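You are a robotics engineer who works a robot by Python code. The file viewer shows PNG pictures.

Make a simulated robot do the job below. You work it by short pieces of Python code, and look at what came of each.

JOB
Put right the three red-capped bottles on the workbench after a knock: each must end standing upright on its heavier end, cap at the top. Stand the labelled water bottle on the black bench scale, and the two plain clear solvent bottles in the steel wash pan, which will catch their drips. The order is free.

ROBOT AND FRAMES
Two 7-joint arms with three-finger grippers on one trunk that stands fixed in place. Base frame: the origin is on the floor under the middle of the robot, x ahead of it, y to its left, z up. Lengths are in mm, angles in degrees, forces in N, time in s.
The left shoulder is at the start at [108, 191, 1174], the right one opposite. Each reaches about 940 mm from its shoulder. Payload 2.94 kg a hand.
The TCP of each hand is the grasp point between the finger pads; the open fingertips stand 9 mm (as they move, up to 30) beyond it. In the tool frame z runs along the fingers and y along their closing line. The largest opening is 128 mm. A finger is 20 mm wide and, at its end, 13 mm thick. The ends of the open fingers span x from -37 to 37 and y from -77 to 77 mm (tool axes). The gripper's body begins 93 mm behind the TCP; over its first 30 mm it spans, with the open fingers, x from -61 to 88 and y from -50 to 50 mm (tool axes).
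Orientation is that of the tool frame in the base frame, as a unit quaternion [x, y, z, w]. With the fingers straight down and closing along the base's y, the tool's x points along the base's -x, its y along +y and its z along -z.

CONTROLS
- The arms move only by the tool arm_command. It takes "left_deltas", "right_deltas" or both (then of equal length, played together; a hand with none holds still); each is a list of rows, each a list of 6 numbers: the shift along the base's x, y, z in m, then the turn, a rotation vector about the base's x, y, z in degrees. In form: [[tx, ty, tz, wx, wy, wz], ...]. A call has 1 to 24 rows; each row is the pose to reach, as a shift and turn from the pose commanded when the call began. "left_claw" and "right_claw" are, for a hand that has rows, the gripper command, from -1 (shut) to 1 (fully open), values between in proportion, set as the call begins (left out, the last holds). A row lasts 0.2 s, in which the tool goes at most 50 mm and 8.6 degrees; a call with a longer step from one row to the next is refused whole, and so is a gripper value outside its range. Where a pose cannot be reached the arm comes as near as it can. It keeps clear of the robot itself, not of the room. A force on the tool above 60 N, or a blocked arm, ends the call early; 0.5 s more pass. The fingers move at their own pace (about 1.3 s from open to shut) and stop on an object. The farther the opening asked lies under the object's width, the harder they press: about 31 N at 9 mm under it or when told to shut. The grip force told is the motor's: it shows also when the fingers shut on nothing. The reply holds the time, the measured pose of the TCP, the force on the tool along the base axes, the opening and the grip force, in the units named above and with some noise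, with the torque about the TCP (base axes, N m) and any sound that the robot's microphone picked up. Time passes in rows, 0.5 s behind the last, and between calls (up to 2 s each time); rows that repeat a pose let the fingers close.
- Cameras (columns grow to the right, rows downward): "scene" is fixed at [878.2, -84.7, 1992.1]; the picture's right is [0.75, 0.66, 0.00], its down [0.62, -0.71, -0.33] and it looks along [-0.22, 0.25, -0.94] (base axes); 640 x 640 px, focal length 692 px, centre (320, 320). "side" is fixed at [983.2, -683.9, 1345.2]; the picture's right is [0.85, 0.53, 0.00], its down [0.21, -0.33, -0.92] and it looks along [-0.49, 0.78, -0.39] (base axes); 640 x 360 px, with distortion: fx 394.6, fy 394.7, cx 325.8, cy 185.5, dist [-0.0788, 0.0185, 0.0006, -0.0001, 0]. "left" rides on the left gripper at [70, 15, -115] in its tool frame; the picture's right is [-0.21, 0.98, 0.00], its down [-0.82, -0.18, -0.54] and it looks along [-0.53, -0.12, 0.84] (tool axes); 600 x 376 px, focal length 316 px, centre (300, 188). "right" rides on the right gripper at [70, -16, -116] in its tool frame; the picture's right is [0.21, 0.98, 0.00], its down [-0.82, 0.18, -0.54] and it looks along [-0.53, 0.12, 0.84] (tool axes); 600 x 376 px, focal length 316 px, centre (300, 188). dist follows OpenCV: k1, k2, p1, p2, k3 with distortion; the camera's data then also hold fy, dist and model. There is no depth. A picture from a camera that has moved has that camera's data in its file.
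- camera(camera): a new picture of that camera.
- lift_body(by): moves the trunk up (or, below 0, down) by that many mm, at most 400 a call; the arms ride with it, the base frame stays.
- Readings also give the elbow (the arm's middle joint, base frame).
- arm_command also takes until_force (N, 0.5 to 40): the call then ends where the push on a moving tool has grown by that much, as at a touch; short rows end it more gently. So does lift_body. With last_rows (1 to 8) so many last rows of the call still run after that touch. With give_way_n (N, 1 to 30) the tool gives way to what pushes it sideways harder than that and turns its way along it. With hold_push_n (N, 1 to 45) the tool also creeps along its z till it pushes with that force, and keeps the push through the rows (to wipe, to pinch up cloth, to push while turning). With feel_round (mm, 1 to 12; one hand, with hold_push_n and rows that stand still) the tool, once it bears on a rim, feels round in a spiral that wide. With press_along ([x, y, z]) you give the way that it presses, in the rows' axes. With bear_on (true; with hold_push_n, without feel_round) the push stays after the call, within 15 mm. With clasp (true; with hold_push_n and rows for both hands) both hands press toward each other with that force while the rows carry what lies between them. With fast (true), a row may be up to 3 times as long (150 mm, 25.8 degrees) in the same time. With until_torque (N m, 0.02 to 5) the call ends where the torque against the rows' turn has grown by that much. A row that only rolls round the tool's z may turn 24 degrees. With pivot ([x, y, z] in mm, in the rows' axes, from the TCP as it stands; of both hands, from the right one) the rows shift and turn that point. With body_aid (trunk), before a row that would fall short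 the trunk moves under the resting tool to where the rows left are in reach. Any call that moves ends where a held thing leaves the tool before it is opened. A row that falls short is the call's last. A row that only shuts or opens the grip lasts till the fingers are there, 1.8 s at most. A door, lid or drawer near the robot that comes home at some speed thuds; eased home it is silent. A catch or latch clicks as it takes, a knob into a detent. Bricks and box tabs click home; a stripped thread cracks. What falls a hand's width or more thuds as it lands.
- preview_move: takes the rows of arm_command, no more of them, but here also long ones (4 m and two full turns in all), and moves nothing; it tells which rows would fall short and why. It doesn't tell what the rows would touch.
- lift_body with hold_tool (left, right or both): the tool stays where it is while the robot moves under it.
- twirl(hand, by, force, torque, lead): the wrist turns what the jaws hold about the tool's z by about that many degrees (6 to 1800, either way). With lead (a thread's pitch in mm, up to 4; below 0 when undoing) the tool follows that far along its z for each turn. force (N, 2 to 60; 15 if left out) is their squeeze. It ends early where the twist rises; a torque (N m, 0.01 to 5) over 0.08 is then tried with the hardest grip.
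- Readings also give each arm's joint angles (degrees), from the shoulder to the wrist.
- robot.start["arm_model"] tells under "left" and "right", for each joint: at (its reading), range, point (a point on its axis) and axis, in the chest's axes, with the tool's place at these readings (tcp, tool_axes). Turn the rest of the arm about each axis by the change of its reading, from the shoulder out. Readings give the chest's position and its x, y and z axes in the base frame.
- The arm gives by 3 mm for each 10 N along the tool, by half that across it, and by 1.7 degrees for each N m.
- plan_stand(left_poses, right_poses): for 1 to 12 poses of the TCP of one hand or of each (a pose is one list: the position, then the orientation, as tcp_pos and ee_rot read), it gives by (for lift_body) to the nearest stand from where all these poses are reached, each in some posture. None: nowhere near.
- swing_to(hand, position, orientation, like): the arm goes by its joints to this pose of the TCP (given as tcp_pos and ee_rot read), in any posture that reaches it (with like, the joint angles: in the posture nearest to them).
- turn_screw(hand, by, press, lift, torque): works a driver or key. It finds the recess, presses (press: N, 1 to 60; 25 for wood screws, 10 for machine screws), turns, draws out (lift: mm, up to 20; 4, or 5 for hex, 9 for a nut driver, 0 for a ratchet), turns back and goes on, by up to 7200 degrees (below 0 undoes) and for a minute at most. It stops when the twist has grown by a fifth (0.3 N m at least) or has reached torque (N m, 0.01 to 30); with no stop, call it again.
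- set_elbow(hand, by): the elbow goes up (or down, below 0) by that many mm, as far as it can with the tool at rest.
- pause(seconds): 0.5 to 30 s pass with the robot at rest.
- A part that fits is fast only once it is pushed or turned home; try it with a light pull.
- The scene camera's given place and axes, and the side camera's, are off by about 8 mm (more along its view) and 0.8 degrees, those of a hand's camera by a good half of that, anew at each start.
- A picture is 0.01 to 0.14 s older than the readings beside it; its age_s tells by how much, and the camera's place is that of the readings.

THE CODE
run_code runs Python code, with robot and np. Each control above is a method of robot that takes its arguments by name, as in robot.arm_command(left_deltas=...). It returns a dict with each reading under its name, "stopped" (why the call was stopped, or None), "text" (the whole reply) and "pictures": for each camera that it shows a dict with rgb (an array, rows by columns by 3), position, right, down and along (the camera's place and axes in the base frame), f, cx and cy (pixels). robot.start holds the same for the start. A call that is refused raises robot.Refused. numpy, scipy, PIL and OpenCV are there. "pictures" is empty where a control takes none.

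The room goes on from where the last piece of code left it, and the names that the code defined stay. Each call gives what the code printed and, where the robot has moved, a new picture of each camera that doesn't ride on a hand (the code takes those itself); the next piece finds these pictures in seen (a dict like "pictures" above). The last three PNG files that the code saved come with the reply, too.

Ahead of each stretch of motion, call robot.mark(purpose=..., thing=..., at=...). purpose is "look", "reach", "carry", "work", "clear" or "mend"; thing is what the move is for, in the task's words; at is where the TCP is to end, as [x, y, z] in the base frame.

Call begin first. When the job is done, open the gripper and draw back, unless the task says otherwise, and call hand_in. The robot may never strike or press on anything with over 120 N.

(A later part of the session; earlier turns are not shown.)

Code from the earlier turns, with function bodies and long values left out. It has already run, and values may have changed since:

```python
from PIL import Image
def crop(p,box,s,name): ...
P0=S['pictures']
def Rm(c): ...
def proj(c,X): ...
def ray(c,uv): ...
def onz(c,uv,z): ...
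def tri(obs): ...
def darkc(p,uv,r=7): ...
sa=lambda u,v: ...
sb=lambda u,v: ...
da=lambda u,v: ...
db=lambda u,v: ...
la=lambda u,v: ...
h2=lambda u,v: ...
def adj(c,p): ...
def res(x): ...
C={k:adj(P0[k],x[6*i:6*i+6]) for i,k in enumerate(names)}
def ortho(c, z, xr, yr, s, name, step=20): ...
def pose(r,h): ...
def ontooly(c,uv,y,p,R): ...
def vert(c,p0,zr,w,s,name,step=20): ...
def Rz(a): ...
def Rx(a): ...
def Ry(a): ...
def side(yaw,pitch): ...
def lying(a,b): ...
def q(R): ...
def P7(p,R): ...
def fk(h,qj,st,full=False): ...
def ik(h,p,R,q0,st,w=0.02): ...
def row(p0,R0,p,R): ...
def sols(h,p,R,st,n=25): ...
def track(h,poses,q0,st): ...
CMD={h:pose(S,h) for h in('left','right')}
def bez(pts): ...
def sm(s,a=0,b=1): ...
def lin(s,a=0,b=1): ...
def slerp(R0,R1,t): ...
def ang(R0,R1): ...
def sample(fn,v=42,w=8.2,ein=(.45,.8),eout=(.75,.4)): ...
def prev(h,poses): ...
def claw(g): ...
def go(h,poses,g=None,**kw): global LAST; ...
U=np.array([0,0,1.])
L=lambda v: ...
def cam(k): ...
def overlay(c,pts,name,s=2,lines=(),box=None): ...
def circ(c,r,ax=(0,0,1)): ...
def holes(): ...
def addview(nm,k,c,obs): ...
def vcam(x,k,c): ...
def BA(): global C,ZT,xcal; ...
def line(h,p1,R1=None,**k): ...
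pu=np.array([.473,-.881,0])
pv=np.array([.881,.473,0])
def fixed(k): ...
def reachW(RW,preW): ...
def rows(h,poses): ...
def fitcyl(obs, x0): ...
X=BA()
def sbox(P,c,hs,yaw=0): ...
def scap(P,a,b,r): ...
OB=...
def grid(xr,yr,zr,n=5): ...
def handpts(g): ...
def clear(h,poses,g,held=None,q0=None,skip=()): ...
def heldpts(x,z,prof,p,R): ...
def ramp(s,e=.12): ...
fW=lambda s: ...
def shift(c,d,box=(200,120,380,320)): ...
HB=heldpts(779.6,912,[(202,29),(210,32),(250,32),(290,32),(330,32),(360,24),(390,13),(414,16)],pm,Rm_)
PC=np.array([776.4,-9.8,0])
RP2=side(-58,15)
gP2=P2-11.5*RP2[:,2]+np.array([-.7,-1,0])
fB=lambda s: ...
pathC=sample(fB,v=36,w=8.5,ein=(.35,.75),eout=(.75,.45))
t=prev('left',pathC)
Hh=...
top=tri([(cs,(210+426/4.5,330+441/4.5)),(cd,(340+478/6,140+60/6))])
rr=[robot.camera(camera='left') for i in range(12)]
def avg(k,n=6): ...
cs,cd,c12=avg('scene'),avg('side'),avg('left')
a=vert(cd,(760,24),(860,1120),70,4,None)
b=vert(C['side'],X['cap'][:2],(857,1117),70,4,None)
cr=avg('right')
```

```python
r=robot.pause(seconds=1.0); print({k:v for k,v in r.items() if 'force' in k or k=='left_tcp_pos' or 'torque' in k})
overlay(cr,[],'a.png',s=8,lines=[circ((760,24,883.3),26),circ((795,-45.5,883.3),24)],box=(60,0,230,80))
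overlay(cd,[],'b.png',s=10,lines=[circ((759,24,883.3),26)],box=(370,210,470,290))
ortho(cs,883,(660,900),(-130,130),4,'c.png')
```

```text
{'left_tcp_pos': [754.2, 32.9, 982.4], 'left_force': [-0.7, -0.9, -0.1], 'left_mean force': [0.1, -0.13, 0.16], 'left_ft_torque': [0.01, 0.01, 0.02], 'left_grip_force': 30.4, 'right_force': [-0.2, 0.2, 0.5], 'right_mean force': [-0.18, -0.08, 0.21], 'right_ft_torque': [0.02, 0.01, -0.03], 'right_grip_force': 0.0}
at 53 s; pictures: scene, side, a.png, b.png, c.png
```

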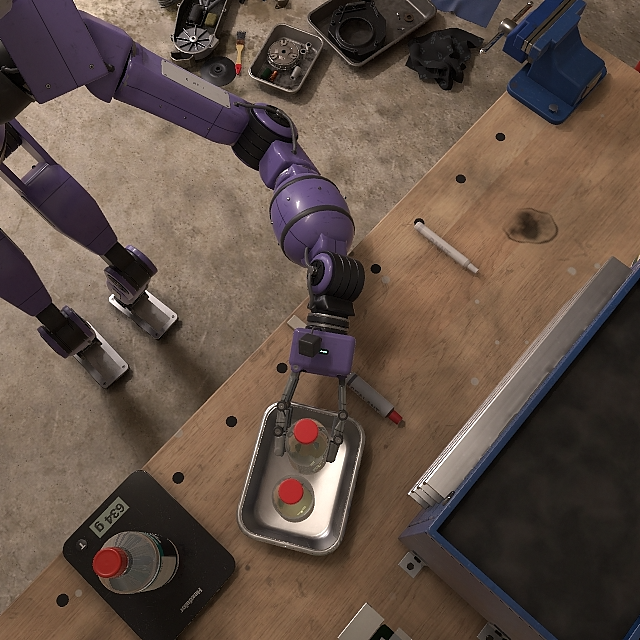

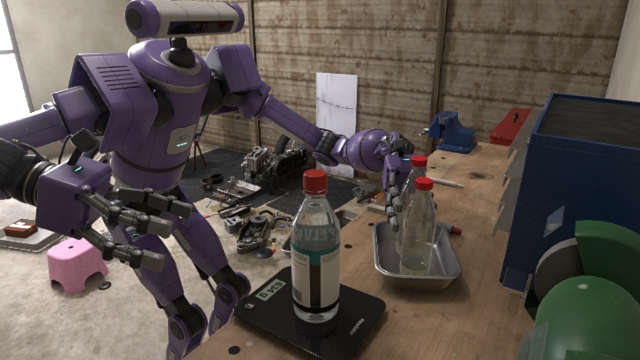

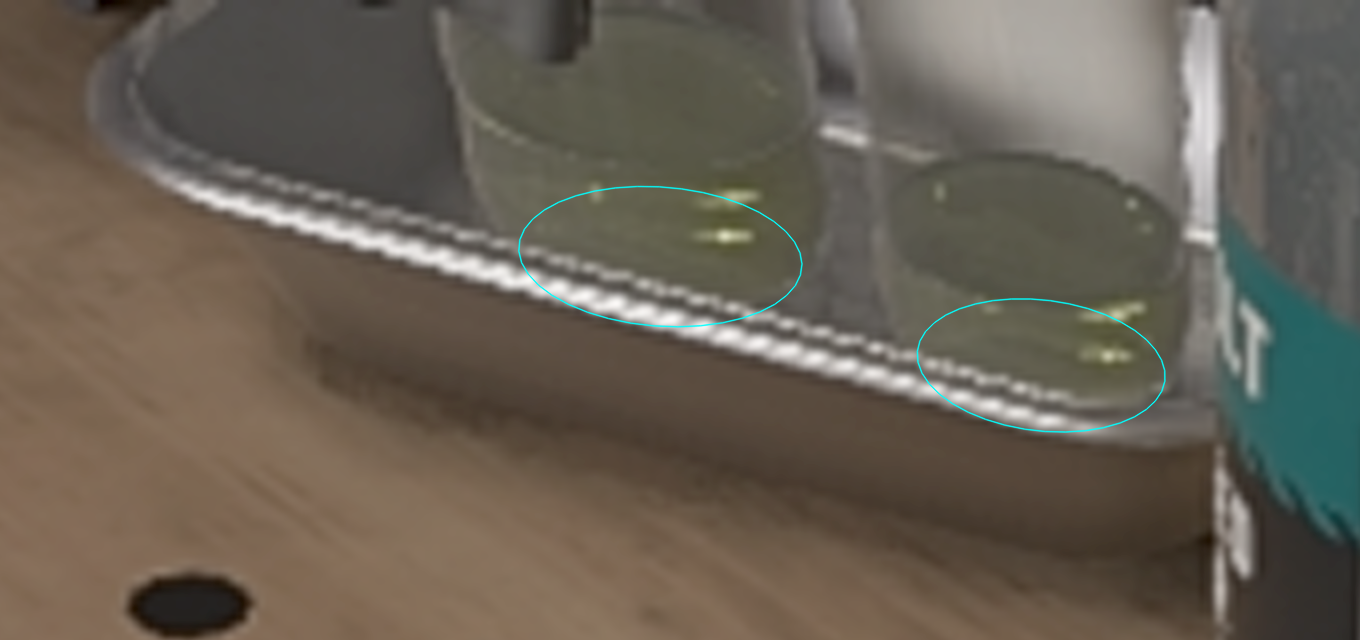

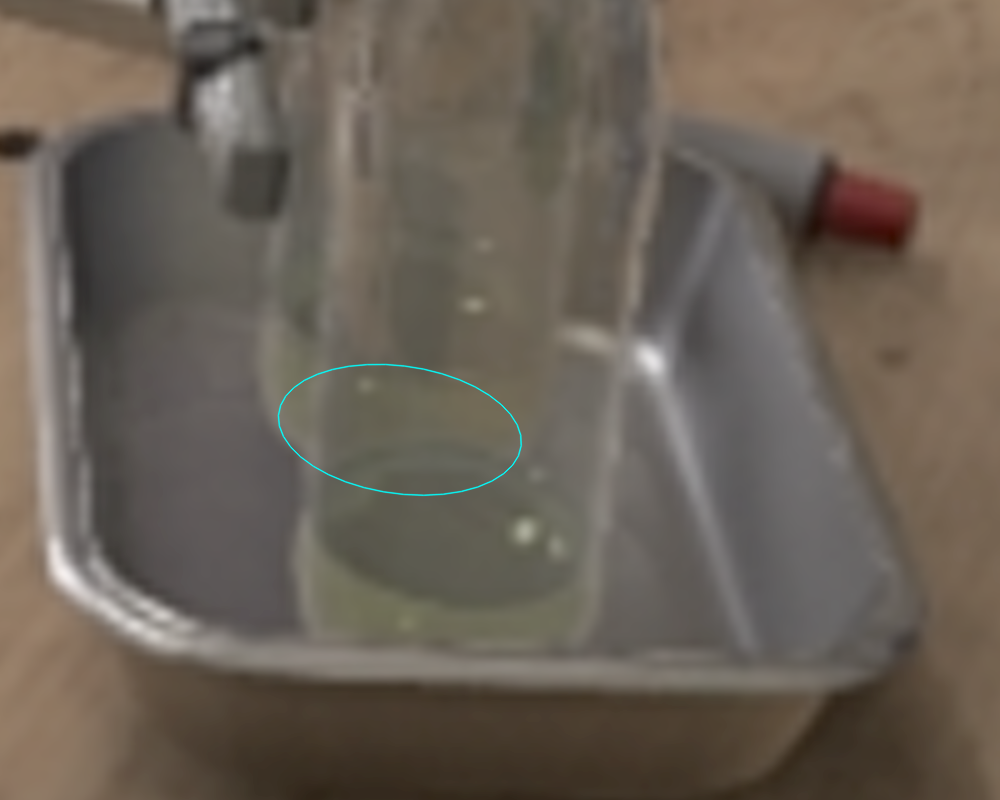

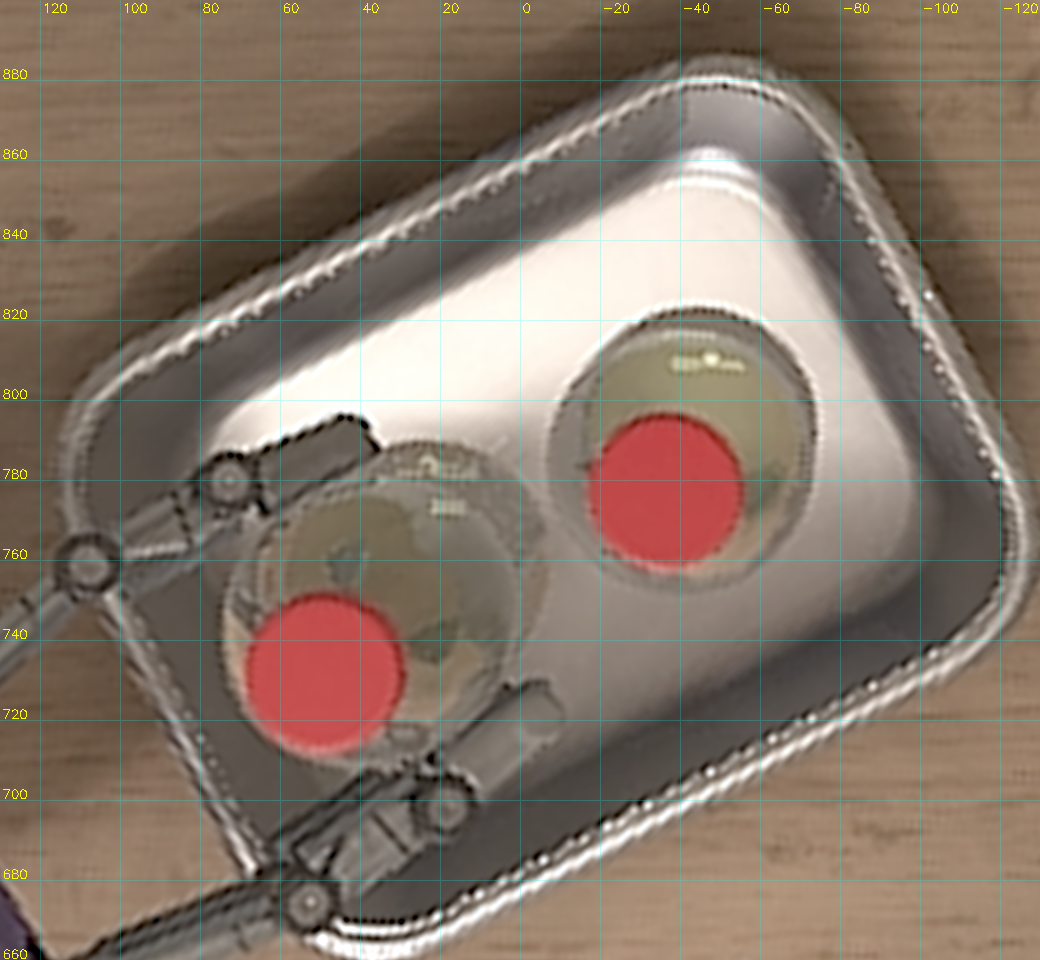

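```python
CMD['left']=(np.array([gP2[0],gP2[1],982.2]),RP2); p0=CMD['left'][0]
end=p0-210*RP2[:,2]+np.array([-35,0,45.])
pb=bez([p0,p0-80*RP2[:,2],p0-150*RP2[:,2]+10*U,end])
pathE=sample(lambda s:(pb(s),RP2),v=40,ein=(.3,.55,.8),eout=(.75,.4)); print(end,len(pathE),prev('left',pathE))
robot.mark(purpose='clear',thing='second plain clear solvent bottle in the steel wash pan',at=L(end))
r=go('left',[(p0,RP2)],g=92)
cs=avg('scene',3); ortho(cs,883,(660,900),(-130,130),4,'c.png')
```

```text
[ 610.29  202.36 1081.55] 9 every row is in reach
t: 53.9
left_tcp_pos: [754.2, 32.8, 982.3]
left_ee_rot: [0.694, -0.383, 0.532, 0.296]
left_force: [0.3, 0.1, 0.5]
left_mean force: [0.15, -0.04, -0.04]
left_ft_torque: [0.0, 0.01, 0.01]
left_finger_gap: 92.3
left_grip_force: 0.0
left_joint angles: [65.5, 43.1, -17.1, 88.5, -90.7, 43.6, -38.9]
left_elbow: [338.1, 373.0, 951.0]
left joints allow a turn about the tool's z of: [130.0, -210.0]
trunk travel left (down, up): [-379.0, 168.0]
chest position: [59.8, -0.4, 1171.4]
chest axes: [[0.8632, 0.0, -0.5048], [0.0, 1.0, 0.0], [0.5048, 0.0, 0.8632]]
err [1.41 2.46 0.1 ] [-0.15  0.13  0.07]
at 54 s; pictures: scene, side, c.png
```

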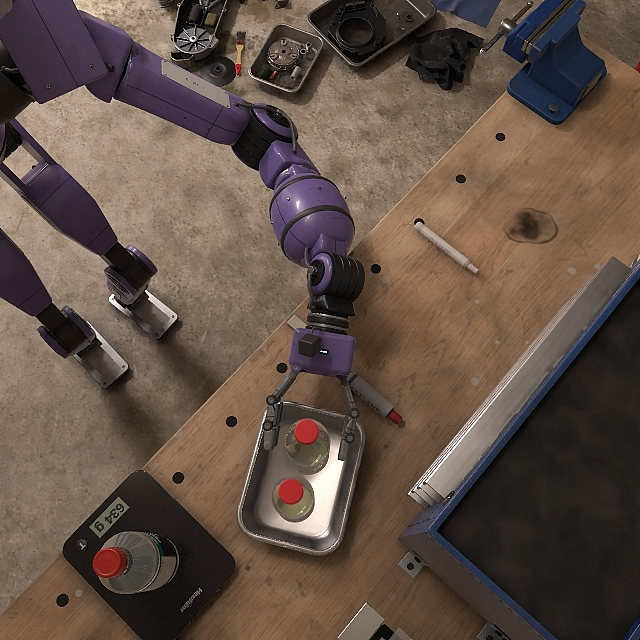

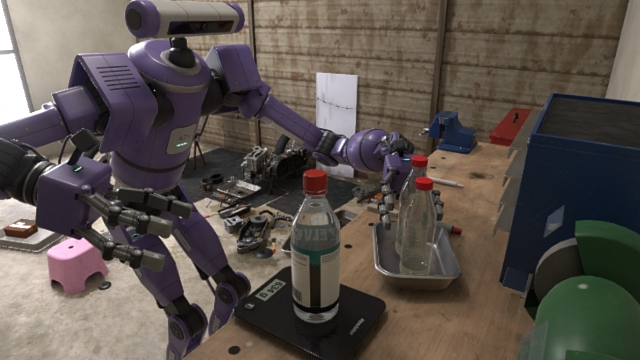

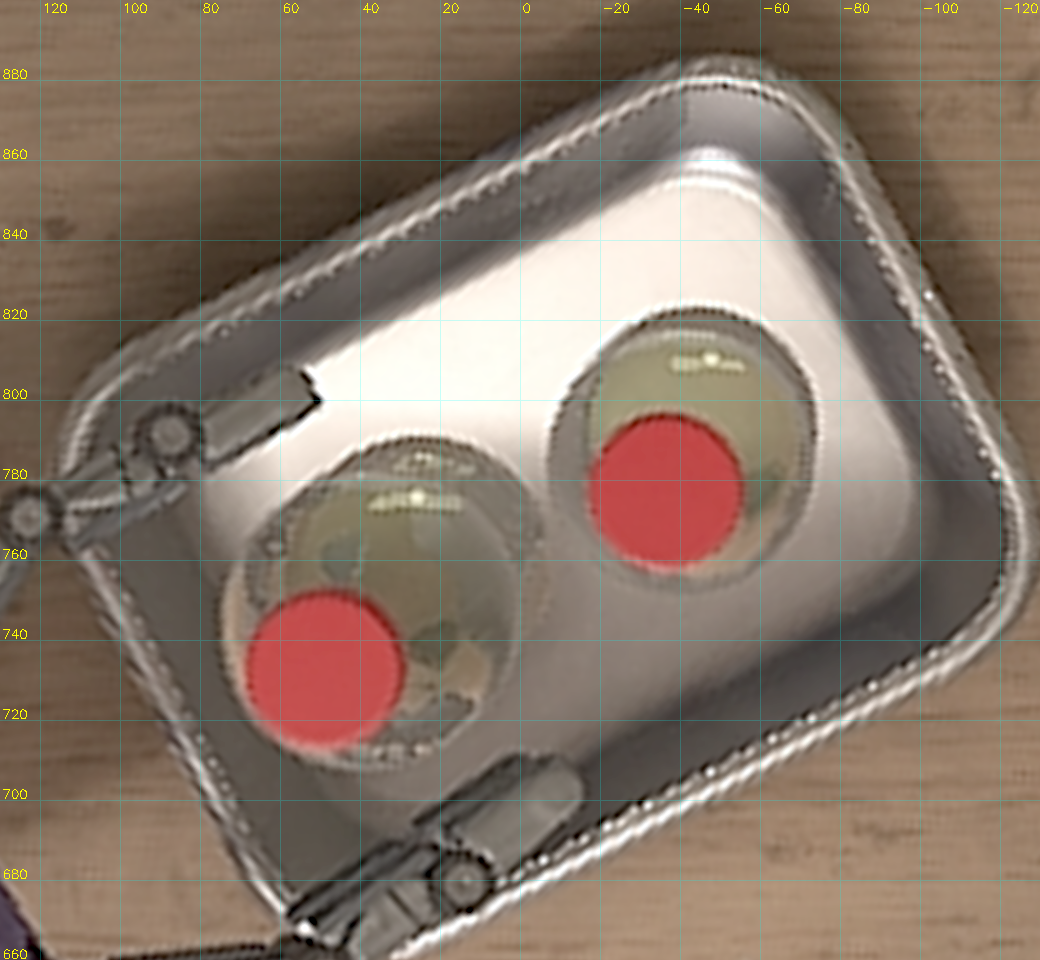

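```python
r=go('left',pathE)
cs,cd,cl=avg('scene',3),avg('side',3),avg('left',2)
d=np.abs(cs['rgb']-np.asarray(P0['scene']['rgb'],float)).max(-1)
Image.fromarray(np.clip(d*4,0,255).astype(np.uint8)).resize((960,960)).save('a.png')
crop(cd,(220,130,520,360),4,'b.png'); crop(cl,(0,0,600,376),2,'c.png')
print(tri([(cs,(306.3,431)),(cd,(418.5,158))]),tri([(cs,(290.5,491)),(cd,(424,180.7))]),tri([(cs,(108,563)),(cd,(315.5,174))]))
```

```text
t: 56.3
left_tcp_pos: [610.4, 203.7, 1082.5]
left_ee_rot: [0.694, -0.383, 0.533, 0.296]
left_force: [1.1, 0.6, -0.2]
left_ft_torque: [0.01, -0.01, 0.02]
left_finger_gap: 92.3
left_grip_force: 0.0
left_joint angles: [39.0, 64.6, 11.9, 111.7, -70.6, 51.9, -36.2]
left_elbow: [205.7, 503.9, 997.7]
left joints allow a turn about the tool's z of: [140.0, -270.0]
trunk travel left (down, up): [-379.0, 168.0]
chest position: [59.9, -0.5, 1171.4]
chest axes: [[0.8632, 0.0001, -0.5048], [-0.0001, 1.0, 0.0001], [0.5048, 0.0, 0.8632]]
err [0.11 1.34 0.95] [-0.19  0.06  0.1 ]
(array([ 758.38,   23.53, 1099.16]), [array([-1. , -0.5]), array([0.8, 0.1])]) (array([ 793.78,  -44.79, 1082.92]), [array([-0.4, -0.2]), array([0.3, 0.1])]) (array([ 696.65, -248.09, 1141.78]), [array([-0.6, -0.1]), array([0.4, 0.1])])
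at 56 s; pictures: scene, side, a.png, b.png, c.png
```

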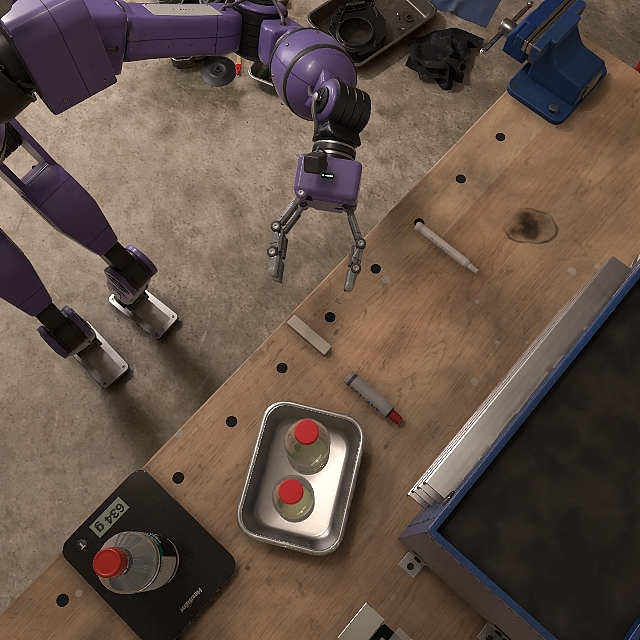

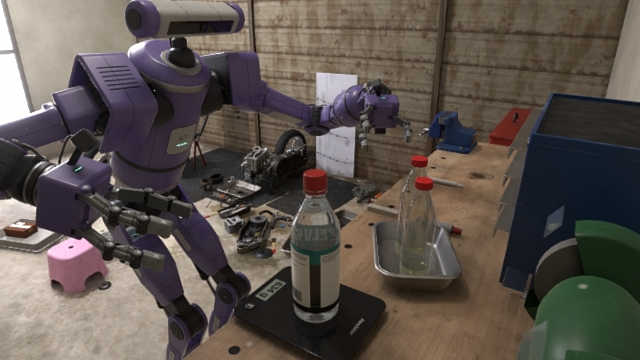

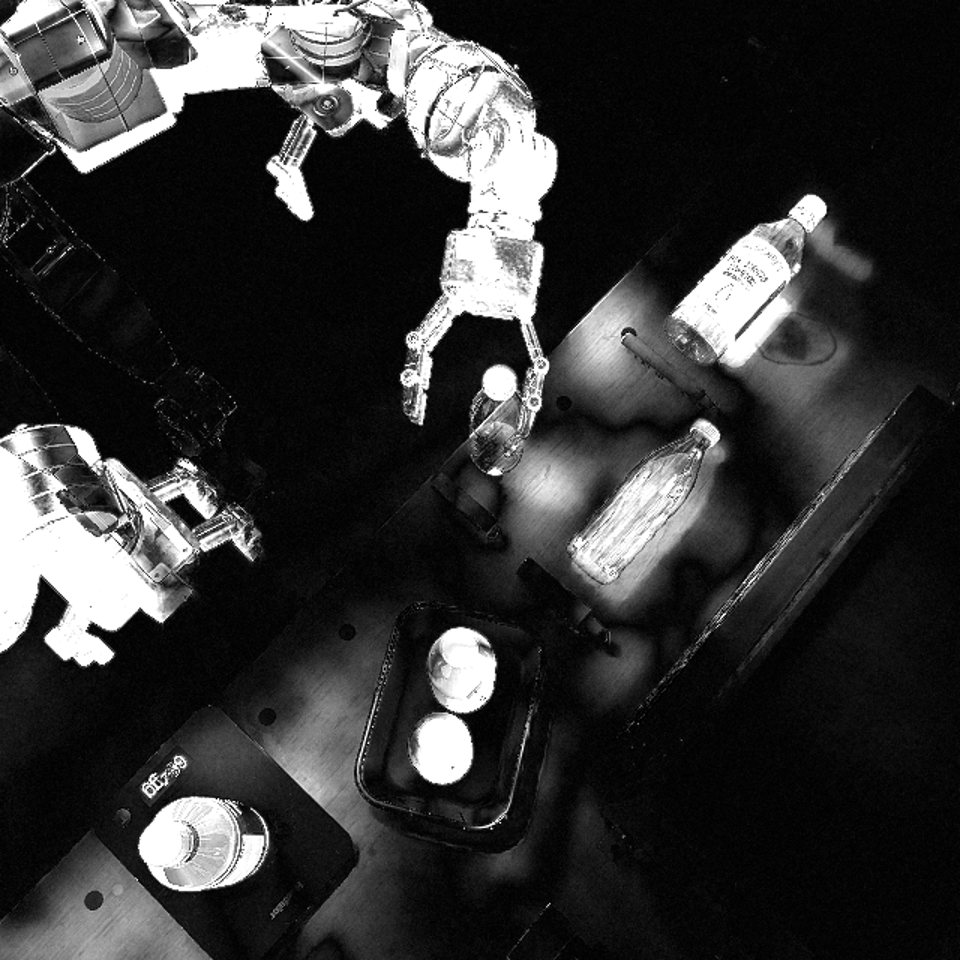

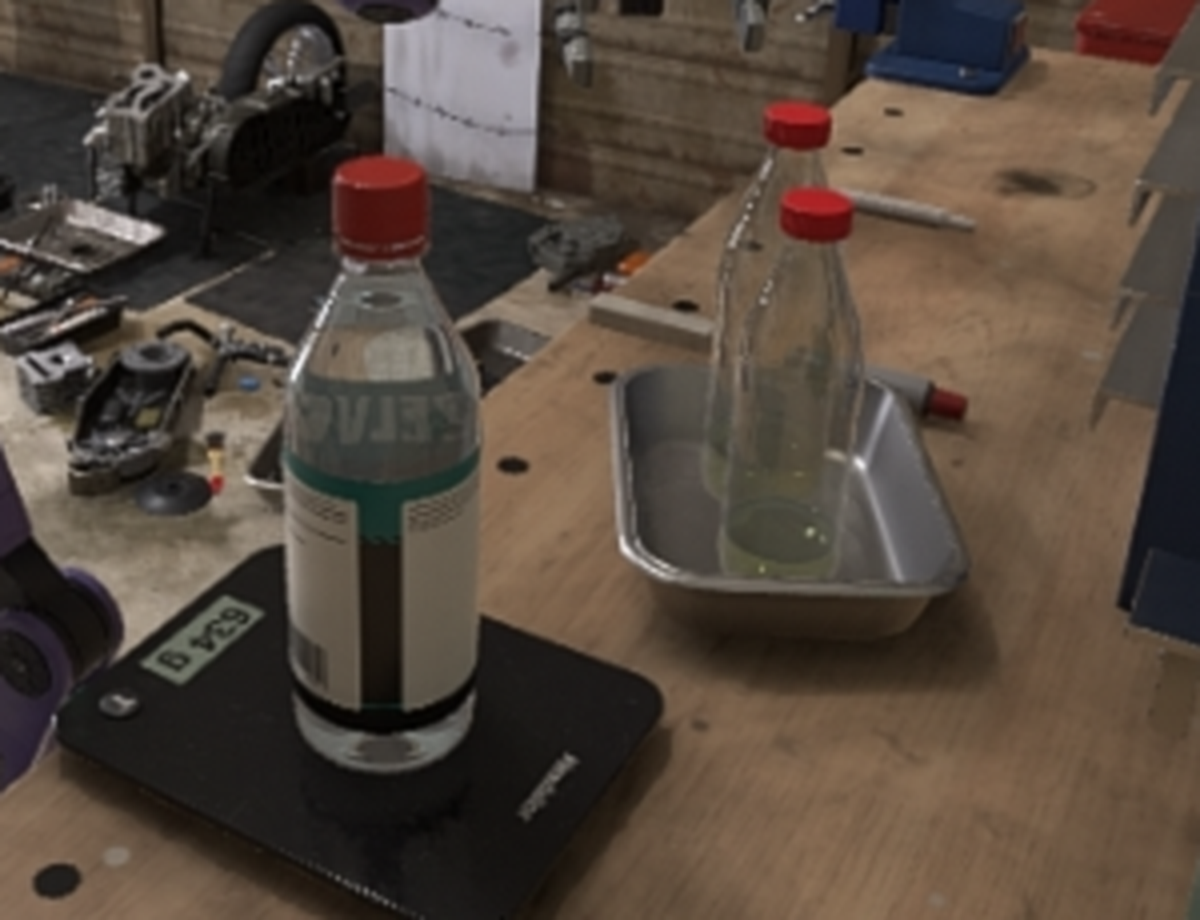

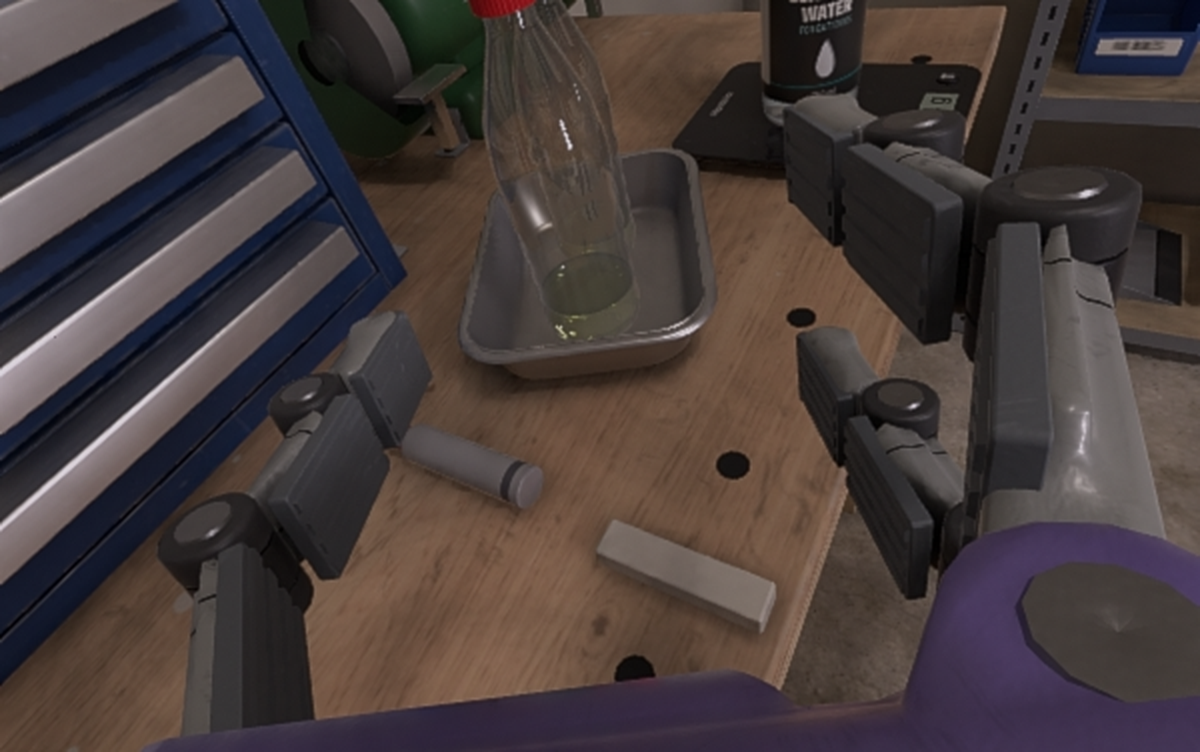

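Request:
hand_in()

```text
Handed in.
```

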